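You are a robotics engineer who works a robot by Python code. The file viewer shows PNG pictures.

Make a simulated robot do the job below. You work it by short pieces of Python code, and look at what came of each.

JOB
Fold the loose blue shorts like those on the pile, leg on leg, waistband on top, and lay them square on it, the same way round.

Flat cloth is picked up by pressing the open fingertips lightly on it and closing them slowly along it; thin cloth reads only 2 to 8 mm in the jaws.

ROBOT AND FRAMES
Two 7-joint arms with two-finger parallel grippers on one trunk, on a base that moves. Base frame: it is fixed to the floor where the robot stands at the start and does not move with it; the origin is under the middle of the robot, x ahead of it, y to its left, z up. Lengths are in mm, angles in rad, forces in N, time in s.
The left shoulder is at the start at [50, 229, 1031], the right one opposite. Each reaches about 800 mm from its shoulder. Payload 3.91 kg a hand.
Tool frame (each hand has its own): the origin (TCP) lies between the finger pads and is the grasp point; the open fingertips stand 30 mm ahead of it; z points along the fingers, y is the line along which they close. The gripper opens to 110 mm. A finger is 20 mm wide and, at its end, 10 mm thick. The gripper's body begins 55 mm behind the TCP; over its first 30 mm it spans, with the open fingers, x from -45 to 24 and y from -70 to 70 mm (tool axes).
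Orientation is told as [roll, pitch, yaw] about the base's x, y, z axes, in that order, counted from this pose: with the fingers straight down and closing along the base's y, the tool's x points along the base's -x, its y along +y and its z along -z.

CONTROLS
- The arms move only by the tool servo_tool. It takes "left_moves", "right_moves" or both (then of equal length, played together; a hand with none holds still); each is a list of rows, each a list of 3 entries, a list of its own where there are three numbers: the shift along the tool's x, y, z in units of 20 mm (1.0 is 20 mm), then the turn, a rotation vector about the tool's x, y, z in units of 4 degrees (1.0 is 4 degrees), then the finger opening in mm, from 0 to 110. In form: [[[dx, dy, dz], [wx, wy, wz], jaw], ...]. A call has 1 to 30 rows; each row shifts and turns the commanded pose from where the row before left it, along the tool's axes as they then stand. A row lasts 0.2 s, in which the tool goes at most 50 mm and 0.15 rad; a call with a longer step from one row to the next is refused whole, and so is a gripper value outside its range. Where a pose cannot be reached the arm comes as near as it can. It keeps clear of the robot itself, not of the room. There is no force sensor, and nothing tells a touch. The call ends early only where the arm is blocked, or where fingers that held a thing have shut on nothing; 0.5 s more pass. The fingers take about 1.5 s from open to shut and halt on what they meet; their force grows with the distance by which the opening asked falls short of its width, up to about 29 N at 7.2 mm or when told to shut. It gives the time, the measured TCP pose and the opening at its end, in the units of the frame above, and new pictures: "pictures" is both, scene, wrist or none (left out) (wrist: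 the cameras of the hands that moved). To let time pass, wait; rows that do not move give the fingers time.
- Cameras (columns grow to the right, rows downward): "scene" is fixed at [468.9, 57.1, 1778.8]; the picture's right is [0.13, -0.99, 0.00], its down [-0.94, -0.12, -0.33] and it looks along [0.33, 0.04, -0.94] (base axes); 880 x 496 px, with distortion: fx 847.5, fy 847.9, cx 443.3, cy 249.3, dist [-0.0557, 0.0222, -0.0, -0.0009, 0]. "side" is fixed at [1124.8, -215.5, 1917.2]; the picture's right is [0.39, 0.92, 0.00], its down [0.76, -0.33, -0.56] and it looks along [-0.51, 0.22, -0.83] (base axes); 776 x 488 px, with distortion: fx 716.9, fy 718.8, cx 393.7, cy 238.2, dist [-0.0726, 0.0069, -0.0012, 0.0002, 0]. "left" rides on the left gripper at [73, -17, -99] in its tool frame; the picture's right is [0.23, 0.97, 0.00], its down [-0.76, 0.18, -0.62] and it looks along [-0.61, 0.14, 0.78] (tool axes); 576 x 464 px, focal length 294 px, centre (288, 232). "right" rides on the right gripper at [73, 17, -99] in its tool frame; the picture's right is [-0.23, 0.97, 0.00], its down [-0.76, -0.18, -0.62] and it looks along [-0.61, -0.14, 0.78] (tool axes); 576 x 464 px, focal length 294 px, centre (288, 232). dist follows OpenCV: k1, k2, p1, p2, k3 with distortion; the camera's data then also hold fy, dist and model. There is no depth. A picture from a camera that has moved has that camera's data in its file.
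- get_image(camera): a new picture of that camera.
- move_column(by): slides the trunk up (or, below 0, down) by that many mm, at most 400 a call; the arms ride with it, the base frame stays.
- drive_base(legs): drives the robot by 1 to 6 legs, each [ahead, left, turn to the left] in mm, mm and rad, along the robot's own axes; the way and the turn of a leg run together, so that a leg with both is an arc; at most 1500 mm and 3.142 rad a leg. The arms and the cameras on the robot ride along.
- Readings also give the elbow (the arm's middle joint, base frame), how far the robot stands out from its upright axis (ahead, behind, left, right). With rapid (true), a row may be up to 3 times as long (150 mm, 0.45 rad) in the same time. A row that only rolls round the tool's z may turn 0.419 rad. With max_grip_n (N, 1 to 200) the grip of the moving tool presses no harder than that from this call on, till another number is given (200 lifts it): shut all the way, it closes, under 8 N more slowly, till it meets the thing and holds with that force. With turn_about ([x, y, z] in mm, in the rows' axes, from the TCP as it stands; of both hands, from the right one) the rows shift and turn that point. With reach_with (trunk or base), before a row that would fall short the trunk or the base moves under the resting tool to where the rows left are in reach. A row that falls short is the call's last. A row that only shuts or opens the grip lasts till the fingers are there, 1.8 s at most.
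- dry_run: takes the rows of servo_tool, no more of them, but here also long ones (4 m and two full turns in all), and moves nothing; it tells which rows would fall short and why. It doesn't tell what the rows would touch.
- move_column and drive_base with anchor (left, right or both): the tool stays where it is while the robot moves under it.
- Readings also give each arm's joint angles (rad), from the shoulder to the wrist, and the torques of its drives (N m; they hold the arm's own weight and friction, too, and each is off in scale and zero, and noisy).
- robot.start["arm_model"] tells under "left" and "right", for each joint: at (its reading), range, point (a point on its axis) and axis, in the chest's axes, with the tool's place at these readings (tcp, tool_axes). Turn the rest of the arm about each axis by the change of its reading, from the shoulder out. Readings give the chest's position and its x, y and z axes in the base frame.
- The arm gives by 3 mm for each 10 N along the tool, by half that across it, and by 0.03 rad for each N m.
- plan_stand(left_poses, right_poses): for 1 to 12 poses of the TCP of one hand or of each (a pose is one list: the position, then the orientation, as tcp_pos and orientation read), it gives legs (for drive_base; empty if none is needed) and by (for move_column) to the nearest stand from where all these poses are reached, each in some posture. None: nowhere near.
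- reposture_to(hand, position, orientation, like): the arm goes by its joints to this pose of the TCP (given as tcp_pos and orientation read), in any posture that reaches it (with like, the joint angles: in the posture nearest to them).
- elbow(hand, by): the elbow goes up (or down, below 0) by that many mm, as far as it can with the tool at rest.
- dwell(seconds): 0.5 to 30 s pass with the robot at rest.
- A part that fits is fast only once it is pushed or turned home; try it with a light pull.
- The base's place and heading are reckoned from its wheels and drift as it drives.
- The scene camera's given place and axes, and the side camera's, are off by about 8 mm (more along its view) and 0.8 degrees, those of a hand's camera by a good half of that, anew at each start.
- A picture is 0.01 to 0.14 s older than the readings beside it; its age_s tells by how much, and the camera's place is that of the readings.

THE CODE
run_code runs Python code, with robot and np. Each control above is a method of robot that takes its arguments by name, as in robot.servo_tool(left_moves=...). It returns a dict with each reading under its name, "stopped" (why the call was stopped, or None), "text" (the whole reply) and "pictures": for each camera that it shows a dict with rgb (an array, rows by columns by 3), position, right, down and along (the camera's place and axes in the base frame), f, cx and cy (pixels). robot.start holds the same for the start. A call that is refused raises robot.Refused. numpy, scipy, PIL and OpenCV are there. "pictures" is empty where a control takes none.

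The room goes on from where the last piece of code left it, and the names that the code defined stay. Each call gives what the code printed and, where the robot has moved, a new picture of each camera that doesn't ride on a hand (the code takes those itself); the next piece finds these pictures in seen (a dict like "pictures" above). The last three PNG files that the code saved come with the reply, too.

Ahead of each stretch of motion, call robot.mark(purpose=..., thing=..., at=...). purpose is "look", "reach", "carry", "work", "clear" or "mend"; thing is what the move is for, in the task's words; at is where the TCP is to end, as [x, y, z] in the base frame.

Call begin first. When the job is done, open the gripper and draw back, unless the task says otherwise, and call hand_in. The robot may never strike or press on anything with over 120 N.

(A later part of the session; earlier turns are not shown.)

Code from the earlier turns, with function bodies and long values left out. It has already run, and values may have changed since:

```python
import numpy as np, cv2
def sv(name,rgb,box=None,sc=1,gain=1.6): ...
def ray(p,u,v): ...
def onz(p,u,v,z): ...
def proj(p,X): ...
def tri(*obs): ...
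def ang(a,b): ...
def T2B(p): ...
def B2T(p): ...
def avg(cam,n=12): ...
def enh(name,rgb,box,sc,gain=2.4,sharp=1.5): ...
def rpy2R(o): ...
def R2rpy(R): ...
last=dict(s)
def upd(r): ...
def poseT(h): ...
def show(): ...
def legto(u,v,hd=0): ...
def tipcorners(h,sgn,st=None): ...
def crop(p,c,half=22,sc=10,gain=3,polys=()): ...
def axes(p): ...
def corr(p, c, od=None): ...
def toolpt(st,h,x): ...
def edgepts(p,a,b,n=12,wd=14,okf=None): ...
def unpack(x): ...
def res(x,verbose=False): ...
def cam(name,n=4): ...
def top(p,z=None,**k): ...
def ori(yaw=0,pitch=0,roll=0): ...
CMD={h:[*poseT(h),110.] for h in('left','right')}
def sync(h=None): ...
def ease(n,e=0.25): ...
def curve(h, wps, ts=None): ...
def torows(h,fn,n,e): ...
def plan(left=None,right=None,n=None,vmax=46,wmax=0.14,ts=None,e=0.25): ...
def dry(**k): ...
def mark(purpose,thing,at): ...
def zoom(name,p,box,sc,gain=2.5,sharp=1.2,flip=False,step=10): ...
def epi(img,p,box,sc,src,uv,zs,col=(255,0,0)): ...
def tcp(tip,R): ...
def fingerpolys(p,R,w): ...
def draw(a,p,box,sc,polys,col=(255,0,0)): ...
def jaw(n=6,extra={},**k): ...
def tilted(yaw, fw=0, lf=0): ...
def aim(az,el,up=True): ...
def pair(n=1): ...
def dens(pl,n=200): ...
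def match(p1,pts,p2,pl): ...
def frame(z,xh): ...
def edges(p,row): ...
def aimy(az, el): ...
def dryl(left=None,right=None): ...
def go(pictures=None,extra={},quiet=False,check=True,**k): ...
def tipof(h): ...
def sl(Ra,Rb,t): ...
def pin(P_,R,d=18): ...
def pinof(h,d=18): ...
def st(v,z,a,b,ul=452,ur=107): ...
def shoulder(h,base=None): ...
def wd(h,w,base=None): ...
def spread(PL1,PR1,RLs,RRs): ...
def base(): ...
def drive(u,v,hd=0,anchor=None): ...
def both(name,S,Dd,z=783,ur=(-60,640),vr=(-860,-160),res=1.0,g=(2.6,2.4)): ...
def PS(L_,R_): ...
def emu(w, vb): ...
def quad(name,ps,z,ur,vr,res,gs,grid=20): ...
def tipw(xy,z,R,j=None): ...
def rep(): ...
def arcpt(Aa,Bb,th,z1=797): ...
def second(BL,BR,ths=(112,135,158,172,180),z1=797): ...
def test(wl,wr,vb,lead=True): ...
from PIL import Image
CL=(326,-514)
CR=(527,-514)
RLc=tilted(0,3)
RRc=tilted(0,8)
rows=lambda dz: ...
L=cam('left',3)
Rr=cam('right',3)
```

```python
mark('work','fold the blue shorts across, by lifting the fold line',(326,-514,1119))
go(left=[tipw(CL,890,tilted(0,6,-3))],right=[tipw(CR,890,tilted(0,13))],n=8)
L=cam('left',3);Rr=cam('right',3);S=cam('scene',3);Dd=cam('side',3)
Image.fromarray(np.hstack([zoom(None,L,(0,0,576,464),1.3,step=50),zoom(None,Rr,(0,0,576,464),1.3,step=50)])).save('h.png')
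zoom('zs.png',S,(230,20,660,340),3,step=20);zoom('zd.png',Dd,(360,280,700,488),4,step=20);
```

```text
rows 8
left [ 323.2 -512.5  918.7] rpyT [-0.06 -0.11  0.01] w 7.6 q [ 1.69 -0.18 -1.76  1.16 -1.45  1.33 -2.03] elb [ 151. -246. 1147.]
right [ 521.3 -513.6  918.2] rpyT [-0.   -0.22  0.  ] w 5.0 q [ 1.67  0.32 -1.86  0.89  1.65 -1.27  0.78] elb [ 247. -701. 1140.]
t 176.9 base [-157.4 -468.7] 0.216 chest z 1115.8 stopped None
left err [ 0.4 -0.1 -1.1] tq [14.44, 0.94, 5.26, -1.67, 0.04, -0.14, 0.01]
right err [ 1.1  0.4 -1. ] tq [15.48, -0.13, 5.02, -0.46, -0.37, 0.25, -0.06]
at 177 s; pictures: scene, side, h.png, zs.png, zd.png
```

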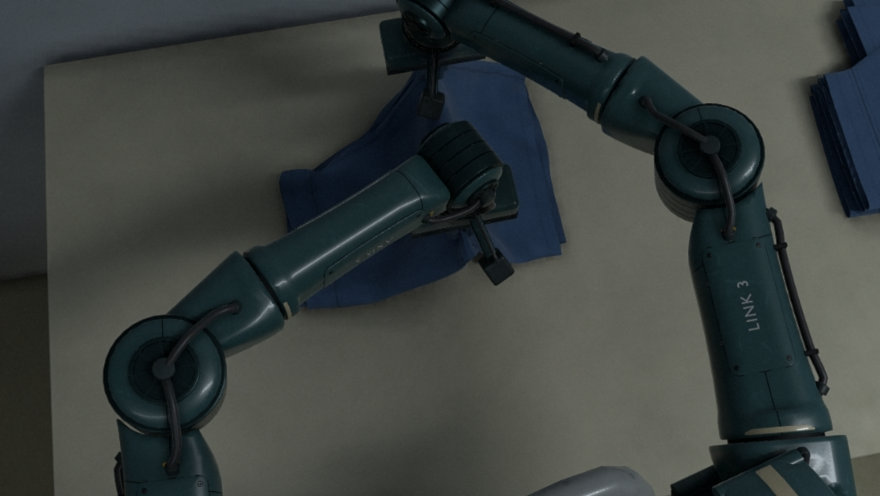

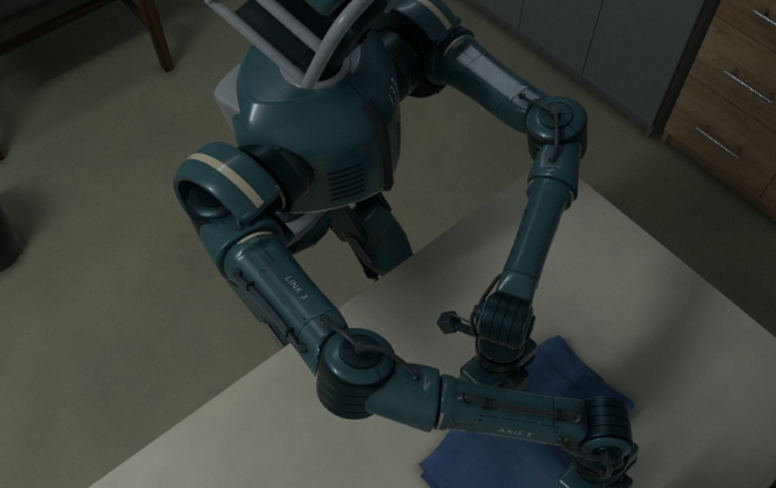

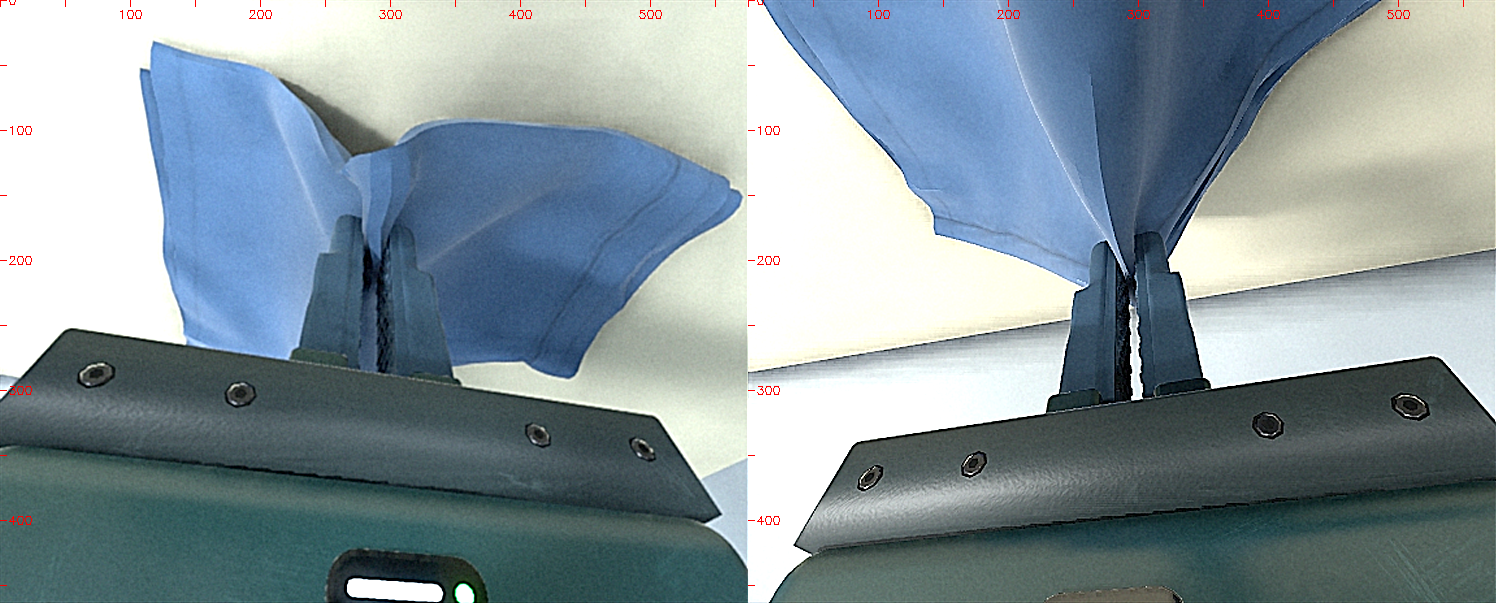

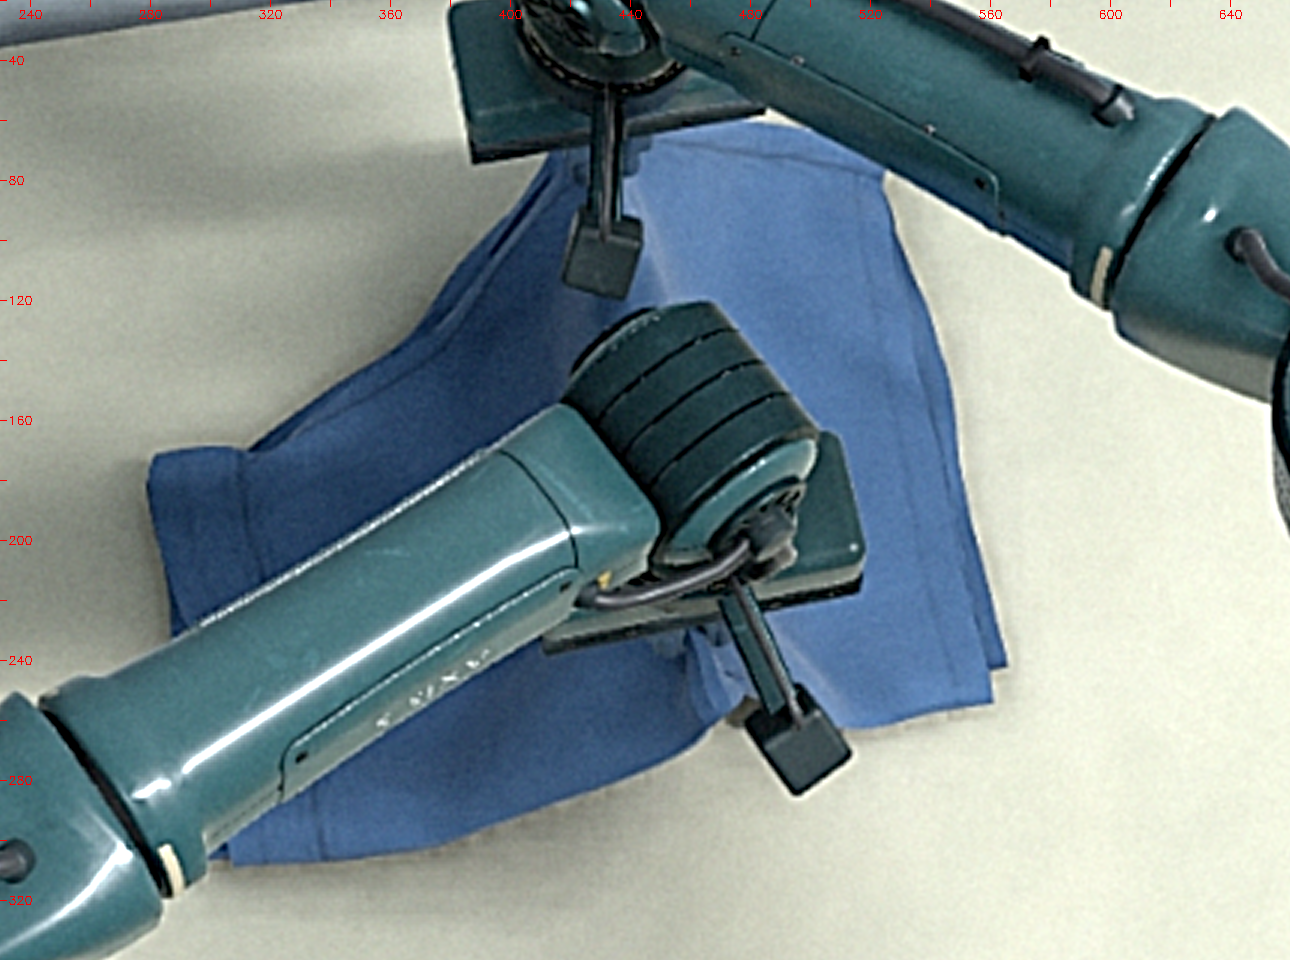

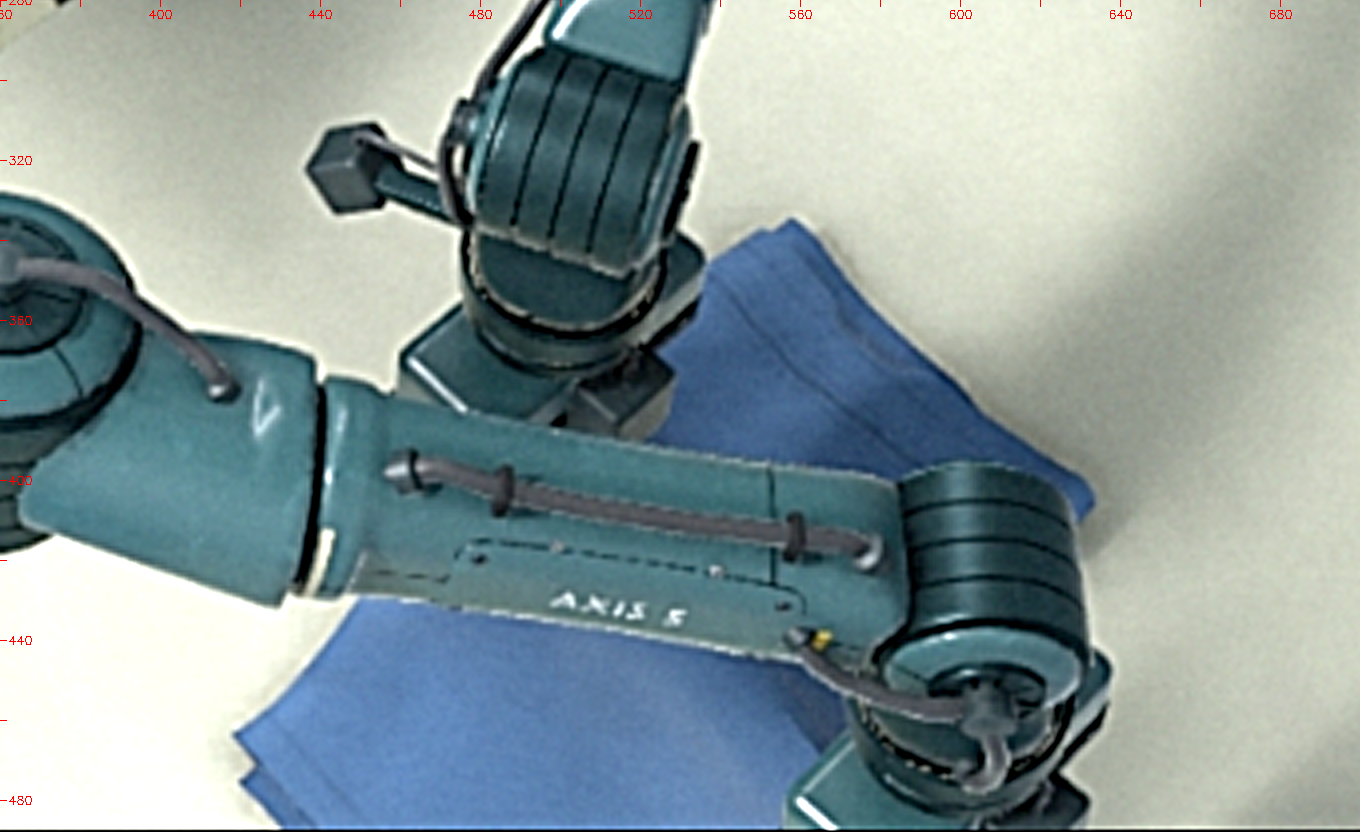

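```python
zoom('zr.png',Rr,(100,40,460,260),4,step=20,gain=2.0)
wl=[tipw(CL,1090,tilted(0,15,-10))];wr=[tipw(CR,1090,tilted(0,25))]
dry(left=wl,right=wr,n=12)
```

```text
rows 12
every row is in reach
at 177 s; pictures: scene, side, zr.png
```

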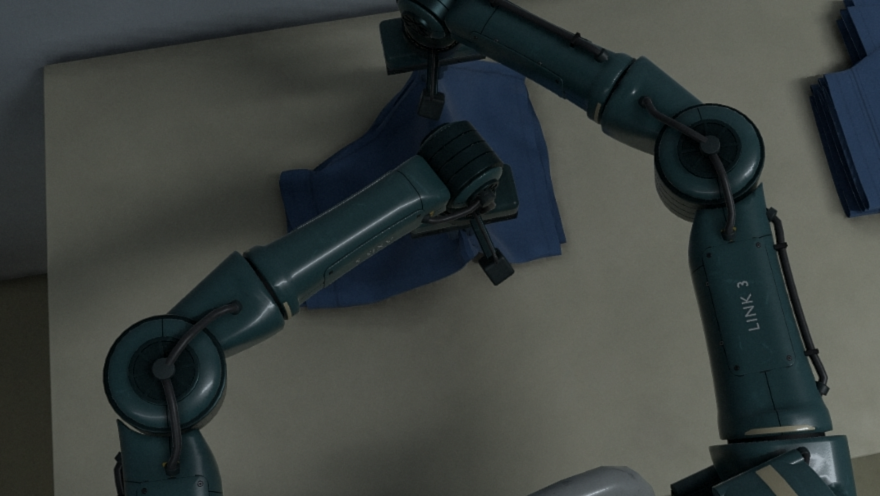

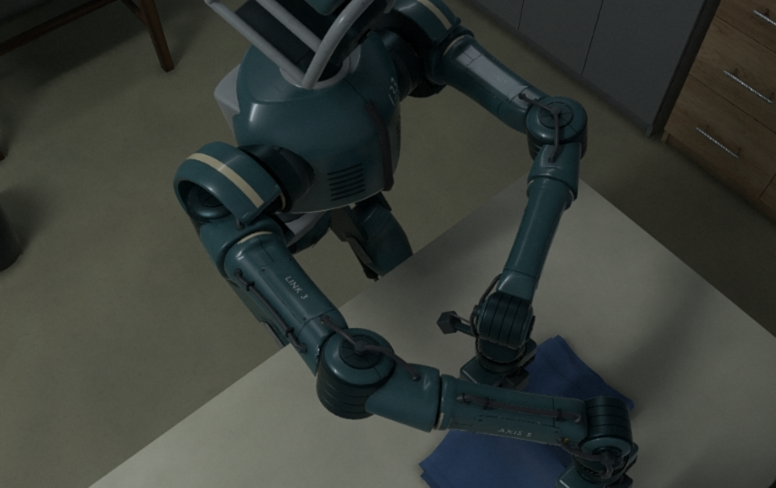

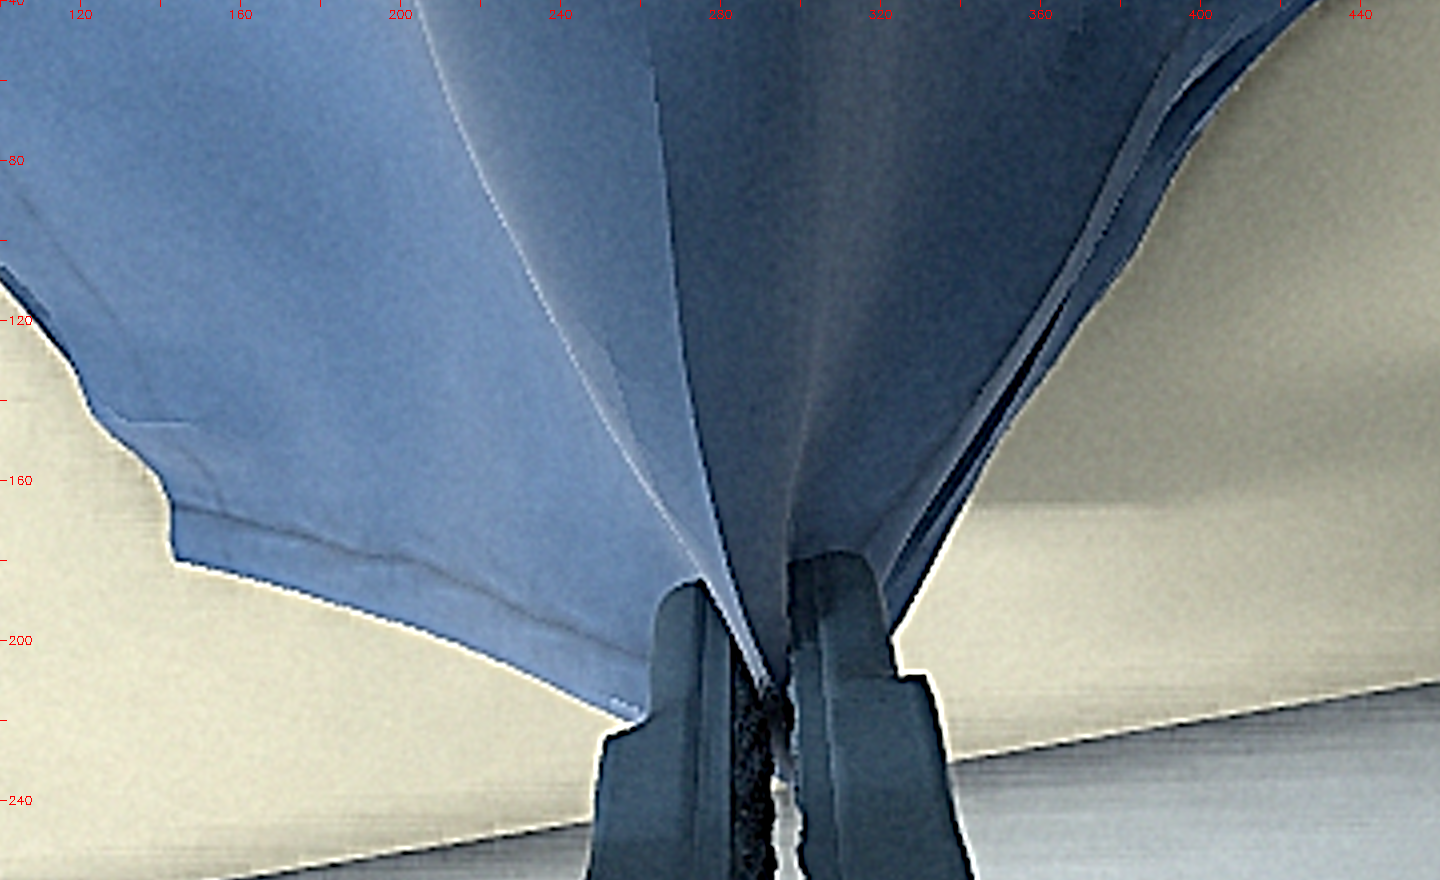

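```python
go(left=wl,right=wr,n=13)
L=cam('left',3);Rr=cam('right',3);S=cam('scene',3);Dd=cam('side',3)
Image.fromarray(np.hstack([zoom(None,L,(0,0,576,464),1.3,step=50),zoom(None,Rr,(0,0,576,464),1.3,step=50)])).save('h.png')
zoom('zs.png',S,(230,0,660,320),3,step=20);zoom('zd.png',Dd,(380,280,720,488),4,step=20);
```

```text
rows 13
left [ 318.9 -508.6 1116.7] rpyT [-0.18 -0.26  0.02] w 7.6 q [ 1.98 -0.07 -1.51  1.22 -1.35  1.47 -2.02] elb [ 125. -219. 1241.]
right [ 515.3 -513.7 1115.7] rpyT [ 0.   -0.43  0.  ] w 5.0 q [ 2.    0.37 -1.79  1.01  1.62 -1.44  0.83] elb [ 224. -721. 1234.]
t 180.2 base [-157.4 -468.7] 0.216 chest z 1116.0 stopped None
left err [ 0.6  0.2 -1.8] tq [14.91, 2.61, 5.74, -2.47, -0.02, -0.28, -0.05]
right err [ 1.   0.3 -1.5] tq [14.49, -0.78, 4.9, -0.85, -0.74, 0.52, 0.01]
at 182 s; pictures: scene, side, h.png, zs.png, zd.png
```

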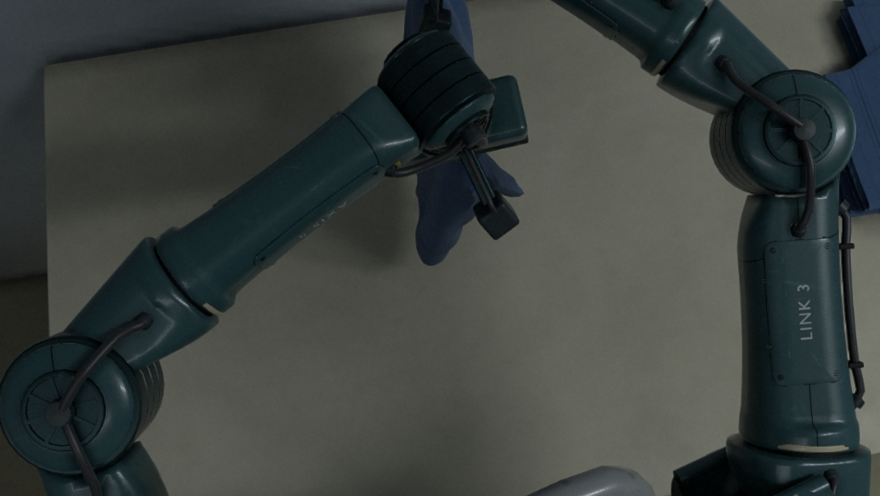

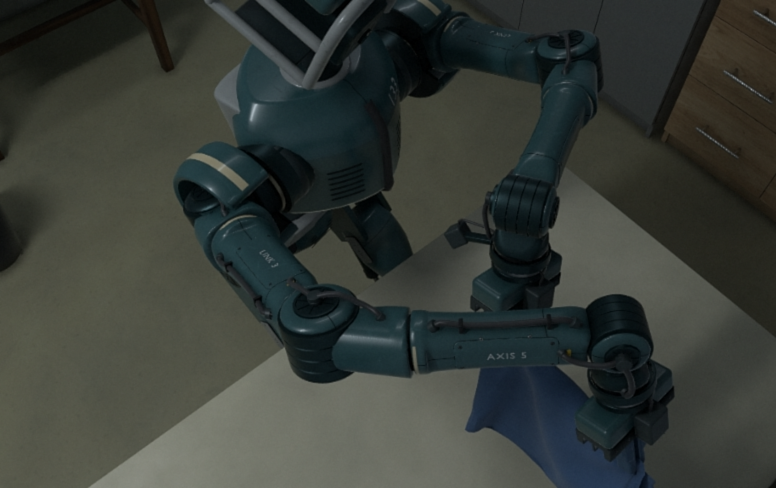

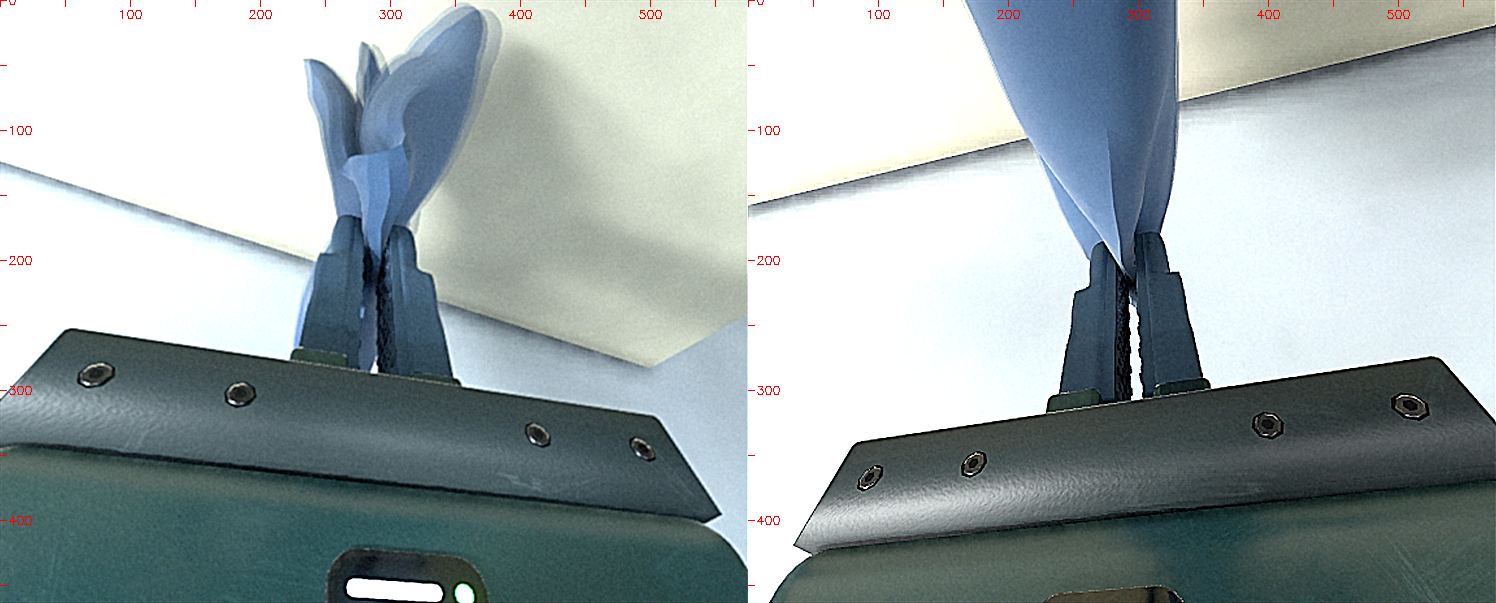

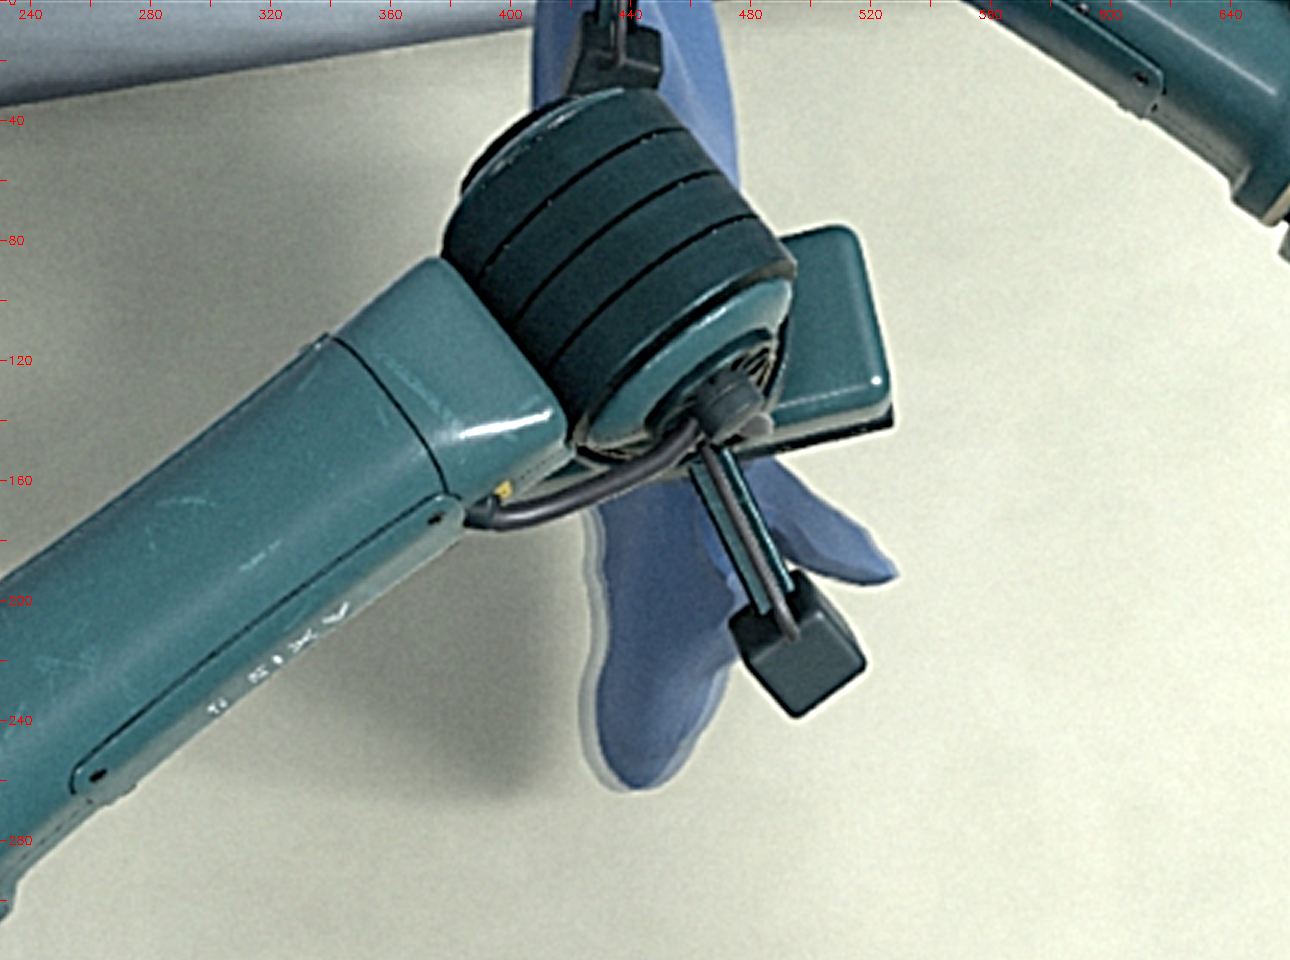

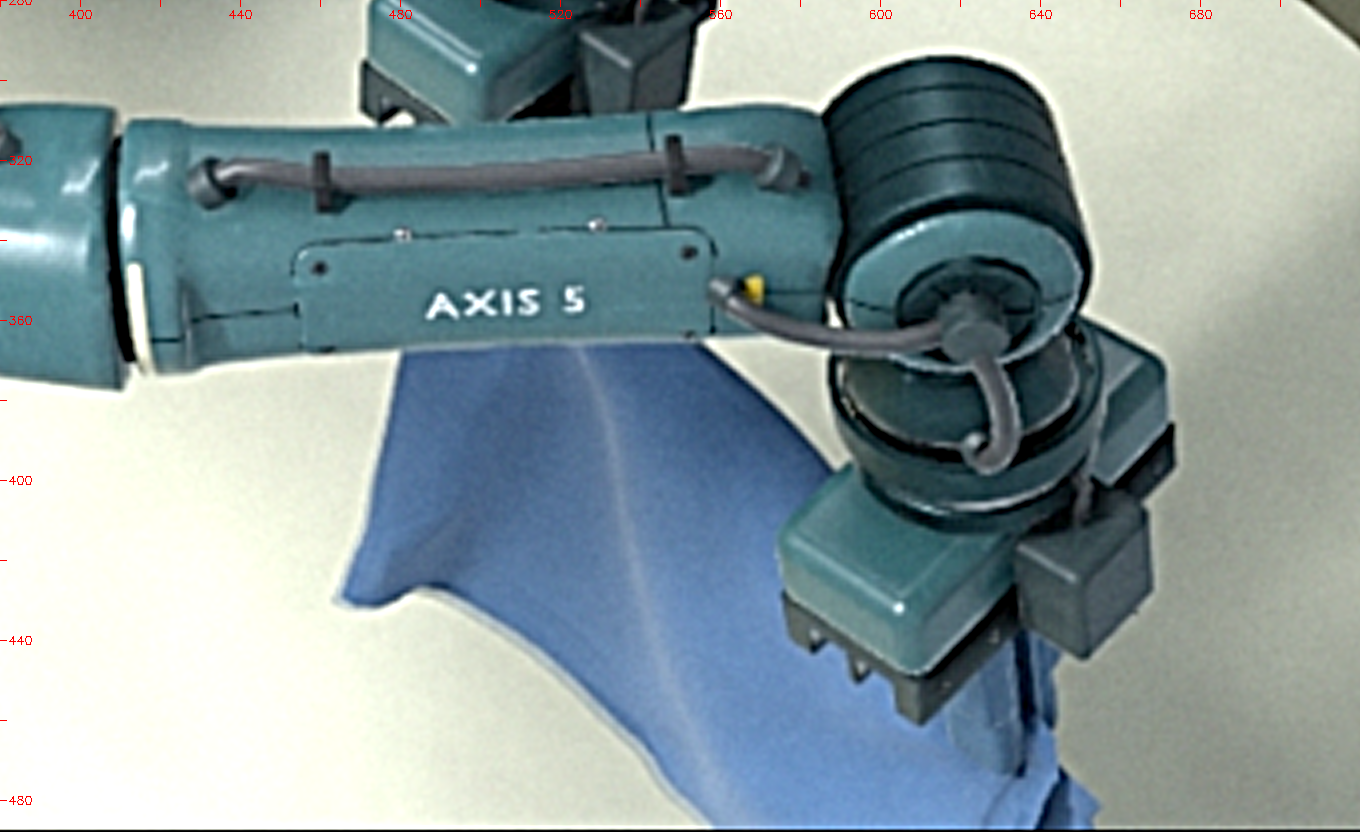

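```python
def path(vs):
    wl=[tipw((326,v),z,tilted(0,*a)) for v,z,a,b in vs];wr=[tipw((527,v),z,tilted(0,*b)) for v,z,a,b in vs];return wl,wr
P14=[(-990,985,(15,0),(27,25)),(-1090,975,(14,0),(24,18)),(-1160,925,(12,-5),(20,12)),(-1215,880,(10,-10),(18,8)),(-1262,850,(10,-14),(16,5)),(-1285,850,(10,-18),(16,5))]
wl,wr=path(P14)
for vb in [(-155,-1125,6,1115),(-155,-1140,6,1115),(-155,-1140,8,1115),(-155,-1125,3,1115)]:
    print(vb,wd('left',wl,vb),wd('right',wr,vb));dryl(left=emu(wl,vb),right=emu(wr,vb))
S=cam('scene',3);Dd=cam('side',3);L=cam('left',3)
print(B2T(S['position']),B2T(Dd['position']))
zoom('zs.png',S,(380,120,560,300),5,step=10);zoom('zl.png',L,(180,0,400,200),5,step=10,gain=1.8);zoom('zd.png',Dd,(440,340,700,488),5,step=10);
```

```text
(-155, -1125, 6, 1115) [418, 454, 480, 506, 527, 533] [579, 557, 553, 551, 554, 552]
every row is in reach
(-155, -1140, 6, 1115) [415, 448, 472, 497, 518, 524] [587, 562, 557, 554, 556, 554]
every row is in reach
(-155, -1140, 8, 1115) [423, 455, 480, 505, 525, 531] [578, 554, 548, 546, 548, 546]
every row is in reach
(-155, -1125, 3, 1115) [406, 443, 469, 495, 516, 522] [591, 569, 565, 563, 567, 564]
every row is in reach
[ -16.96793282 -422.82987749 1776.99839512] [ 534.71026074 -875.10149286 1921.45133823]
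at 184 s; pictures: scene, side, zs.png, zl.png, zd.png
```

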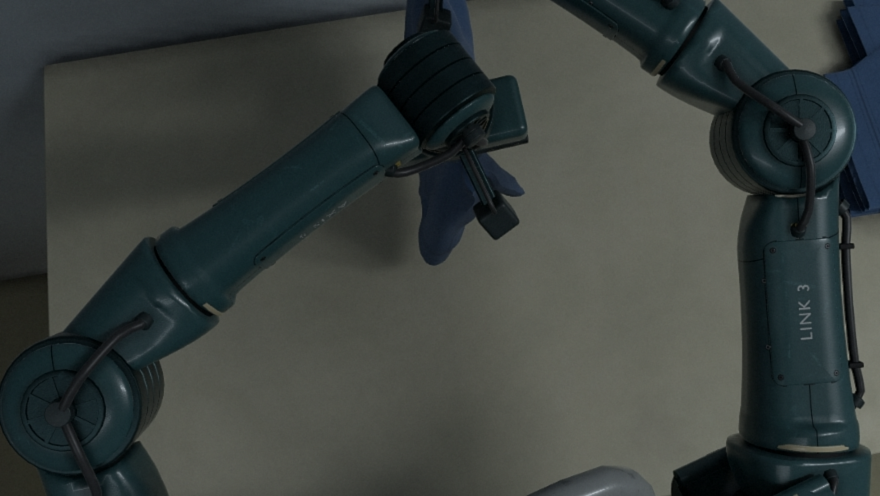

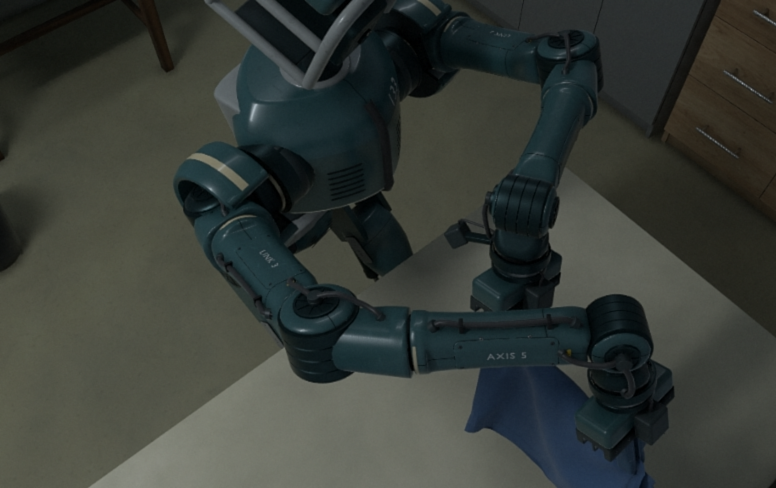

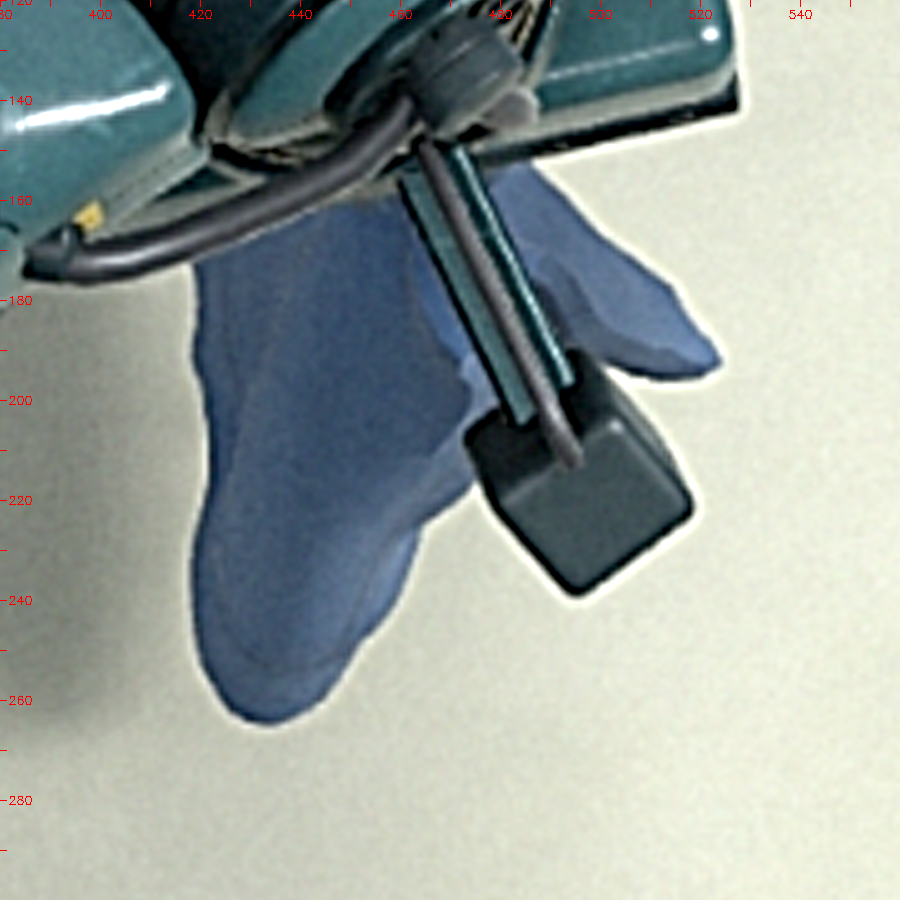

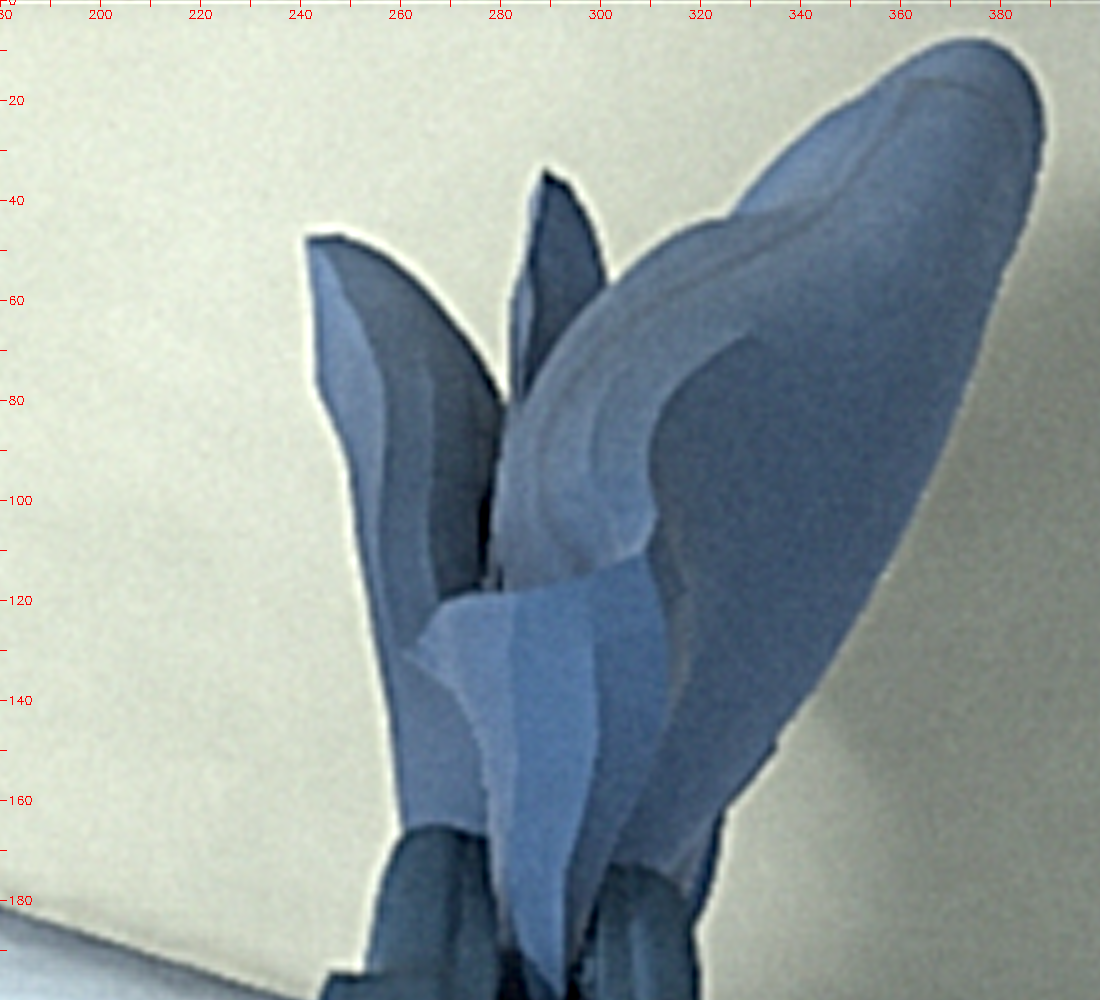

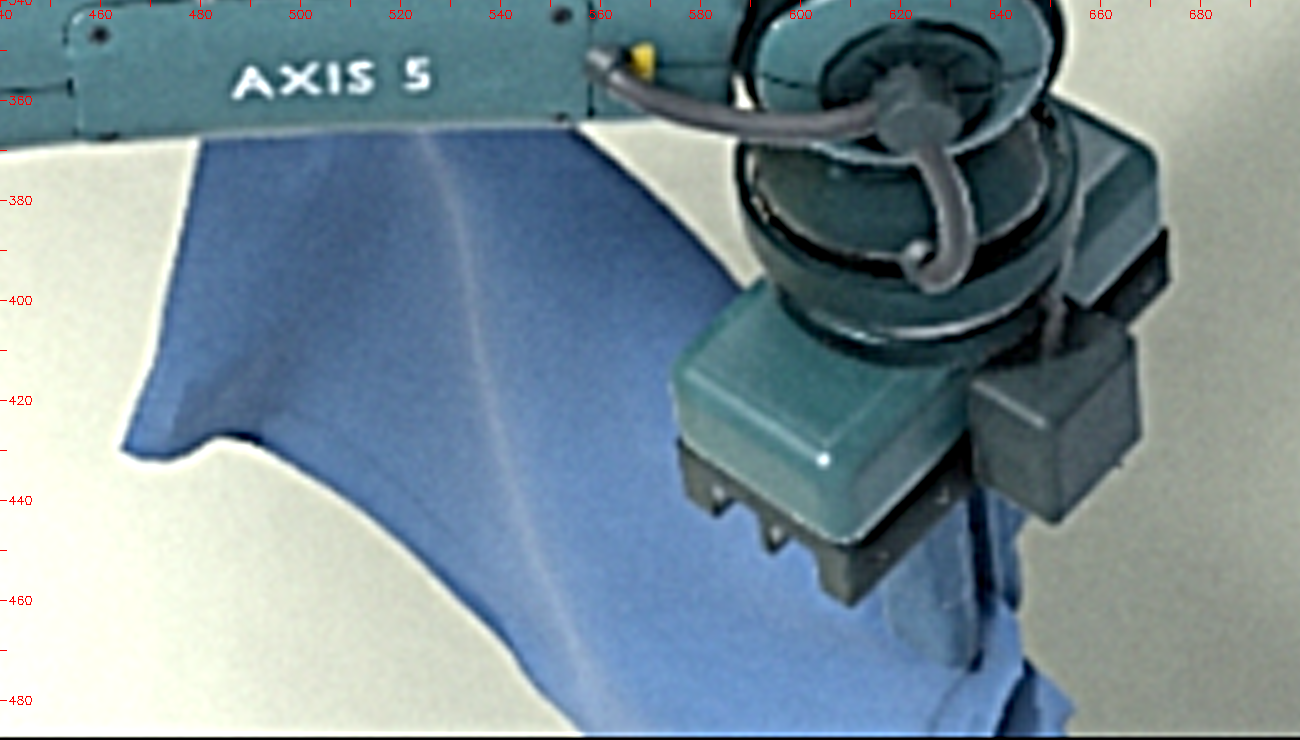

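```python
for nm,o in [('waist tip',[(S,434,264),(L,375,8)]),('hem corner',[(S,524,192),(L,241,48),(Dd,464,430)])]:
    X,e=tri(*o);print(nm,B2T(X).round(0),e)
P14=[(-960,985,(14,-8),(27,25)),(-1090,975,(13,-8),(24,18)),(-1160,925,(12,-8),(20,12)),(-1215,880,(10,-10),(18,8)),(-1262,850,(10,-14),(16,5)),(-1285,850,(10,-18),(16,5))]
wl,wr=path(P14)
for vb in [(-155,-1120,8,1115),(-155,-1120,7,1115),(-155,-1110,6,1115)]:
    print(vb,wd('left',wl,vb),wd('right',wr,vb));dryl(left=emu(wl,vb),right=emu(wr,vb))
vb=(-157,-885,12.4,1115);print(wd('left',wl[:1],vb),wd('right',wr[:1],vb));dryl(left=emu(wl[:1],vb),right=emu(wr[:1],vb))
print(last['stands out'])
```

```text
waist tip [ 324. -480.  768.] [3.0, 3.0]
hem corner [ 339. -584.  929.] [4.0, 4.4, 2.0]
(-155, -1120, 8, 1115) [421, 455, 484, 516, 537, 543] [583, 547, 543, 542, 546, 544]
every row is in reach
(-155, -1120, 7, 1115) [417, 451, 480, 512, 533, 539] [587, 551, 547, 546, 550, 548]
every row is in reach
(-155, -1110, 6, 1115) [414, 451, 482, 514, 536, 542] [587, 552, 549, 548, 553, 551]
every row is in reach
[519] [494]
every row is in reach
[670.0, 300.0, 300.0, 390.0]
at 184 s; pictures: scene, side
```

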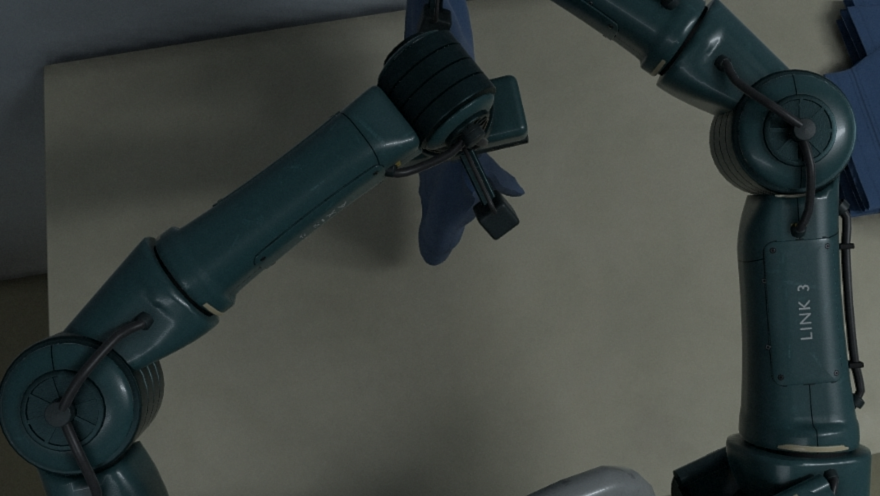

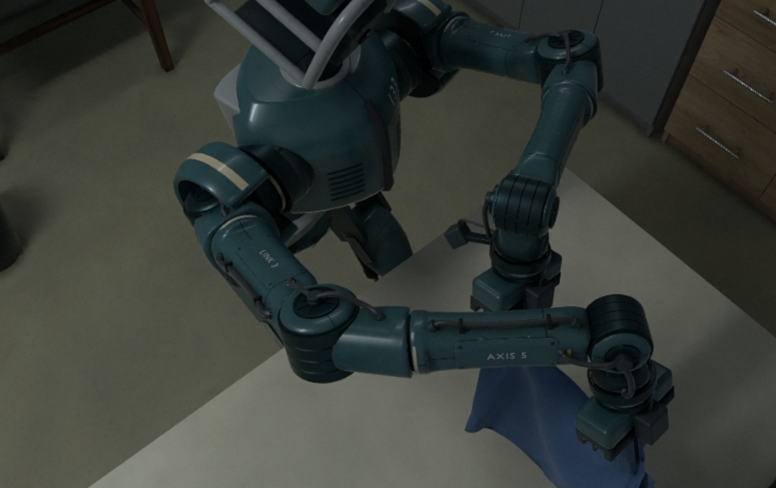

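```python
mark('carry','the folded blue shorts, to the pile',(319,-1262,880))
r=drive(-158,-872,12.4)
print(tipof('left'),tipof('right'))
L=cam('left',2);Rr=cam('right',2);S=cam('scene',2)
Image.fromarray(np.hstack([zoom(None,L,(0,0,576,464),1.3,step=50),zoom(None,Rr,(0,0,576,464),1.3,step=50)])).save('h.png')
zoom('zs.png',S,(560,0,880,300),3,step=20);
```

```text
left [ 314.9 -920.7 1116.3] rpyT [-0.18 -0.26  0.02] w 7.6 q [ 1.98 -0.07 -1.51  1.22 -1.35  1.47 -2.02] elb [ 121. -631. 1240.]
right [ 510.8 -925.7 1115.9] rpyT [ 0.   -0.43  0.  ] w 5.0 q [ 2.    0.37 -1.79  1.01  1.61 -1.44  0.83] elb [  219. -1133.  1234.]
t 188.6 base [-163.5 -888.2] 0.212 chest z 1115.9 stopped None
[ 322.64688016 -925.80178135 1087.75616621] [ 523.42568692 -925.72925653 1088.69389873]
at 189 s; pictures: scene, side, h.png, zs.png
```

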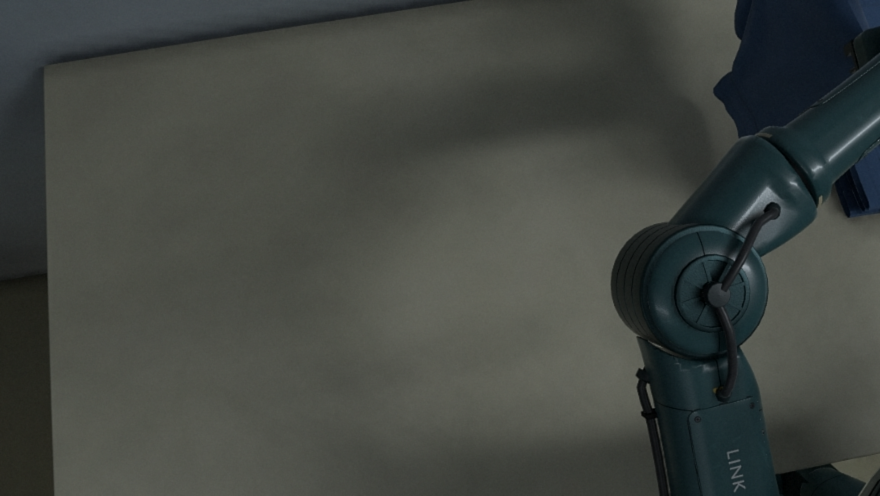

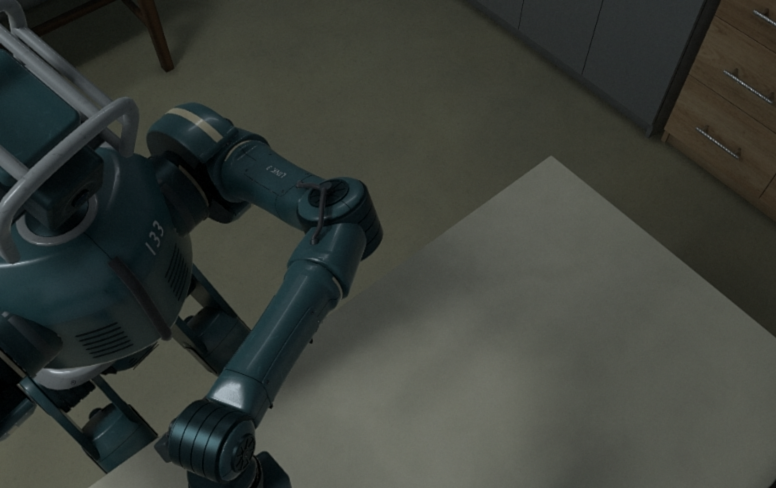

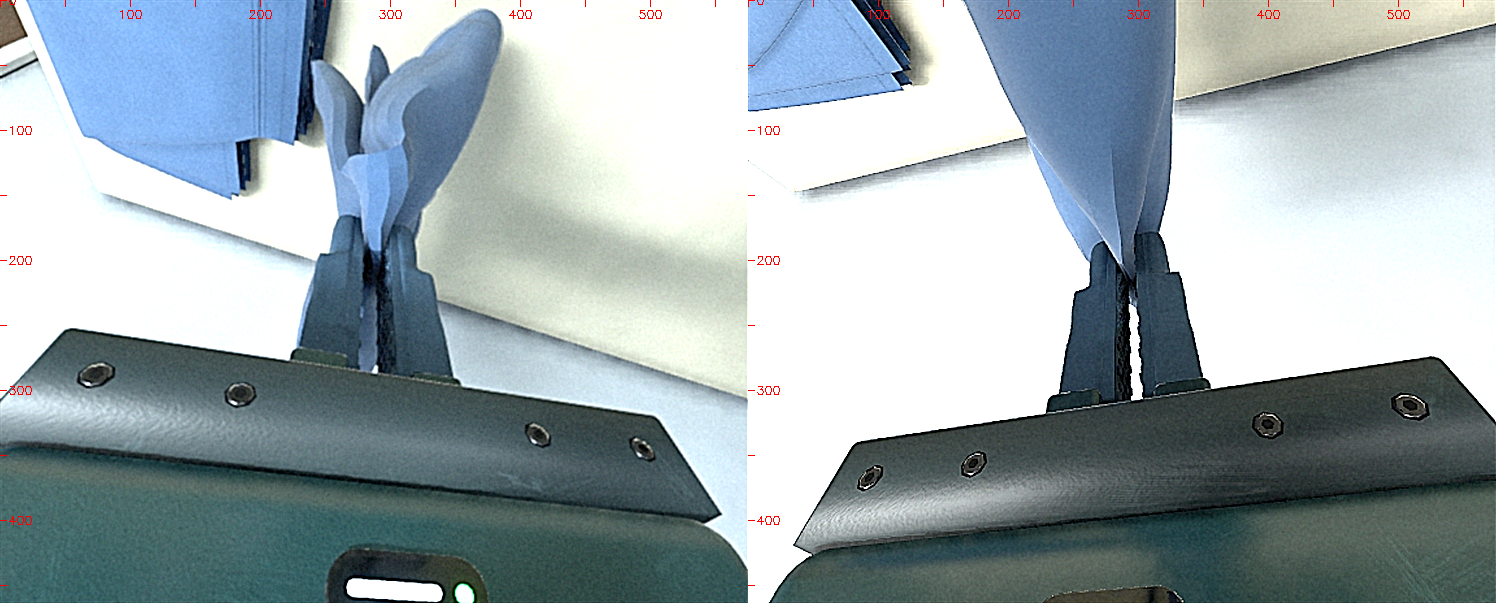

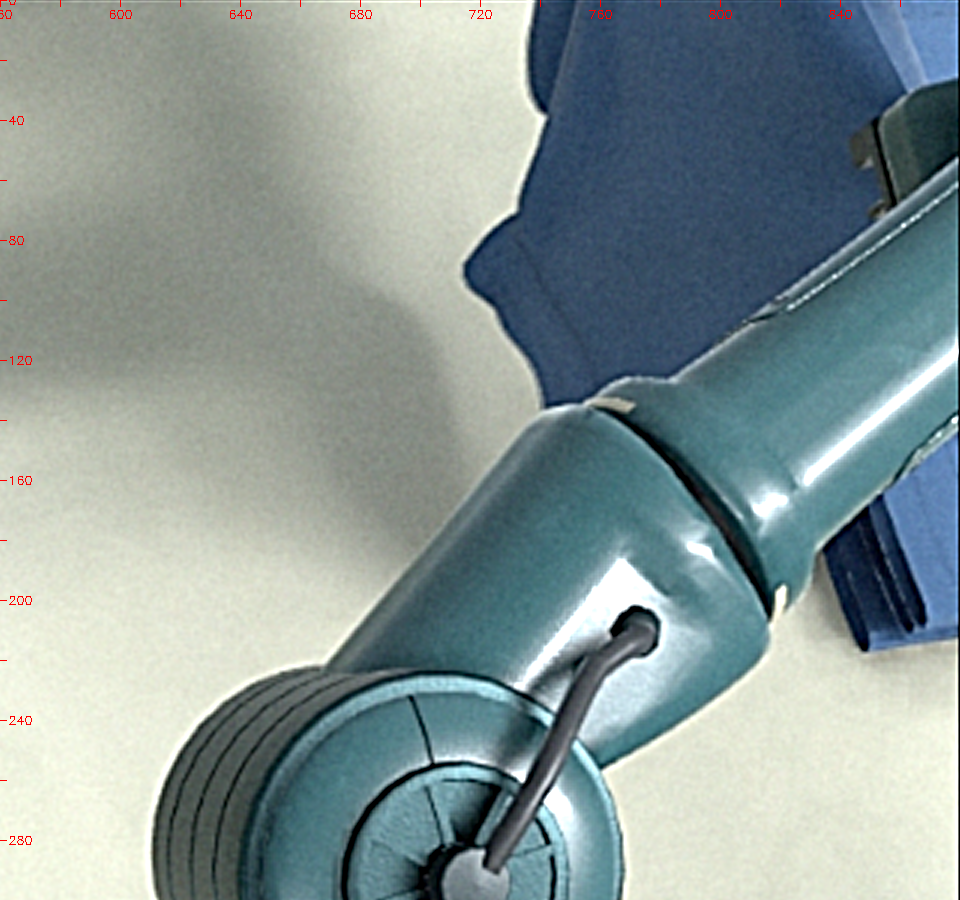

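```python
L=cam('left',5);Rr=cam('right',5);L1,R1=L,Rr
print(B2T(last['chest position']),base())
zoom('zl.png',L,(0,0,280,180),5,step=10,gain=1.5);zoom('zr.png',Rr,(0,0,200,170),6,step=10,gain=1.5)
quad('q.png',[L,Rr],830,(250,740),(-1400,-900),0.7,(1.5,1.5),grid=50)
```

```text
[-162.56171937 -884.50211513 1115.9       ] [-163.46441319 -888.19875467   12.14160762]
at 190 s; pictures: zl.png, zr.png, q.png
```

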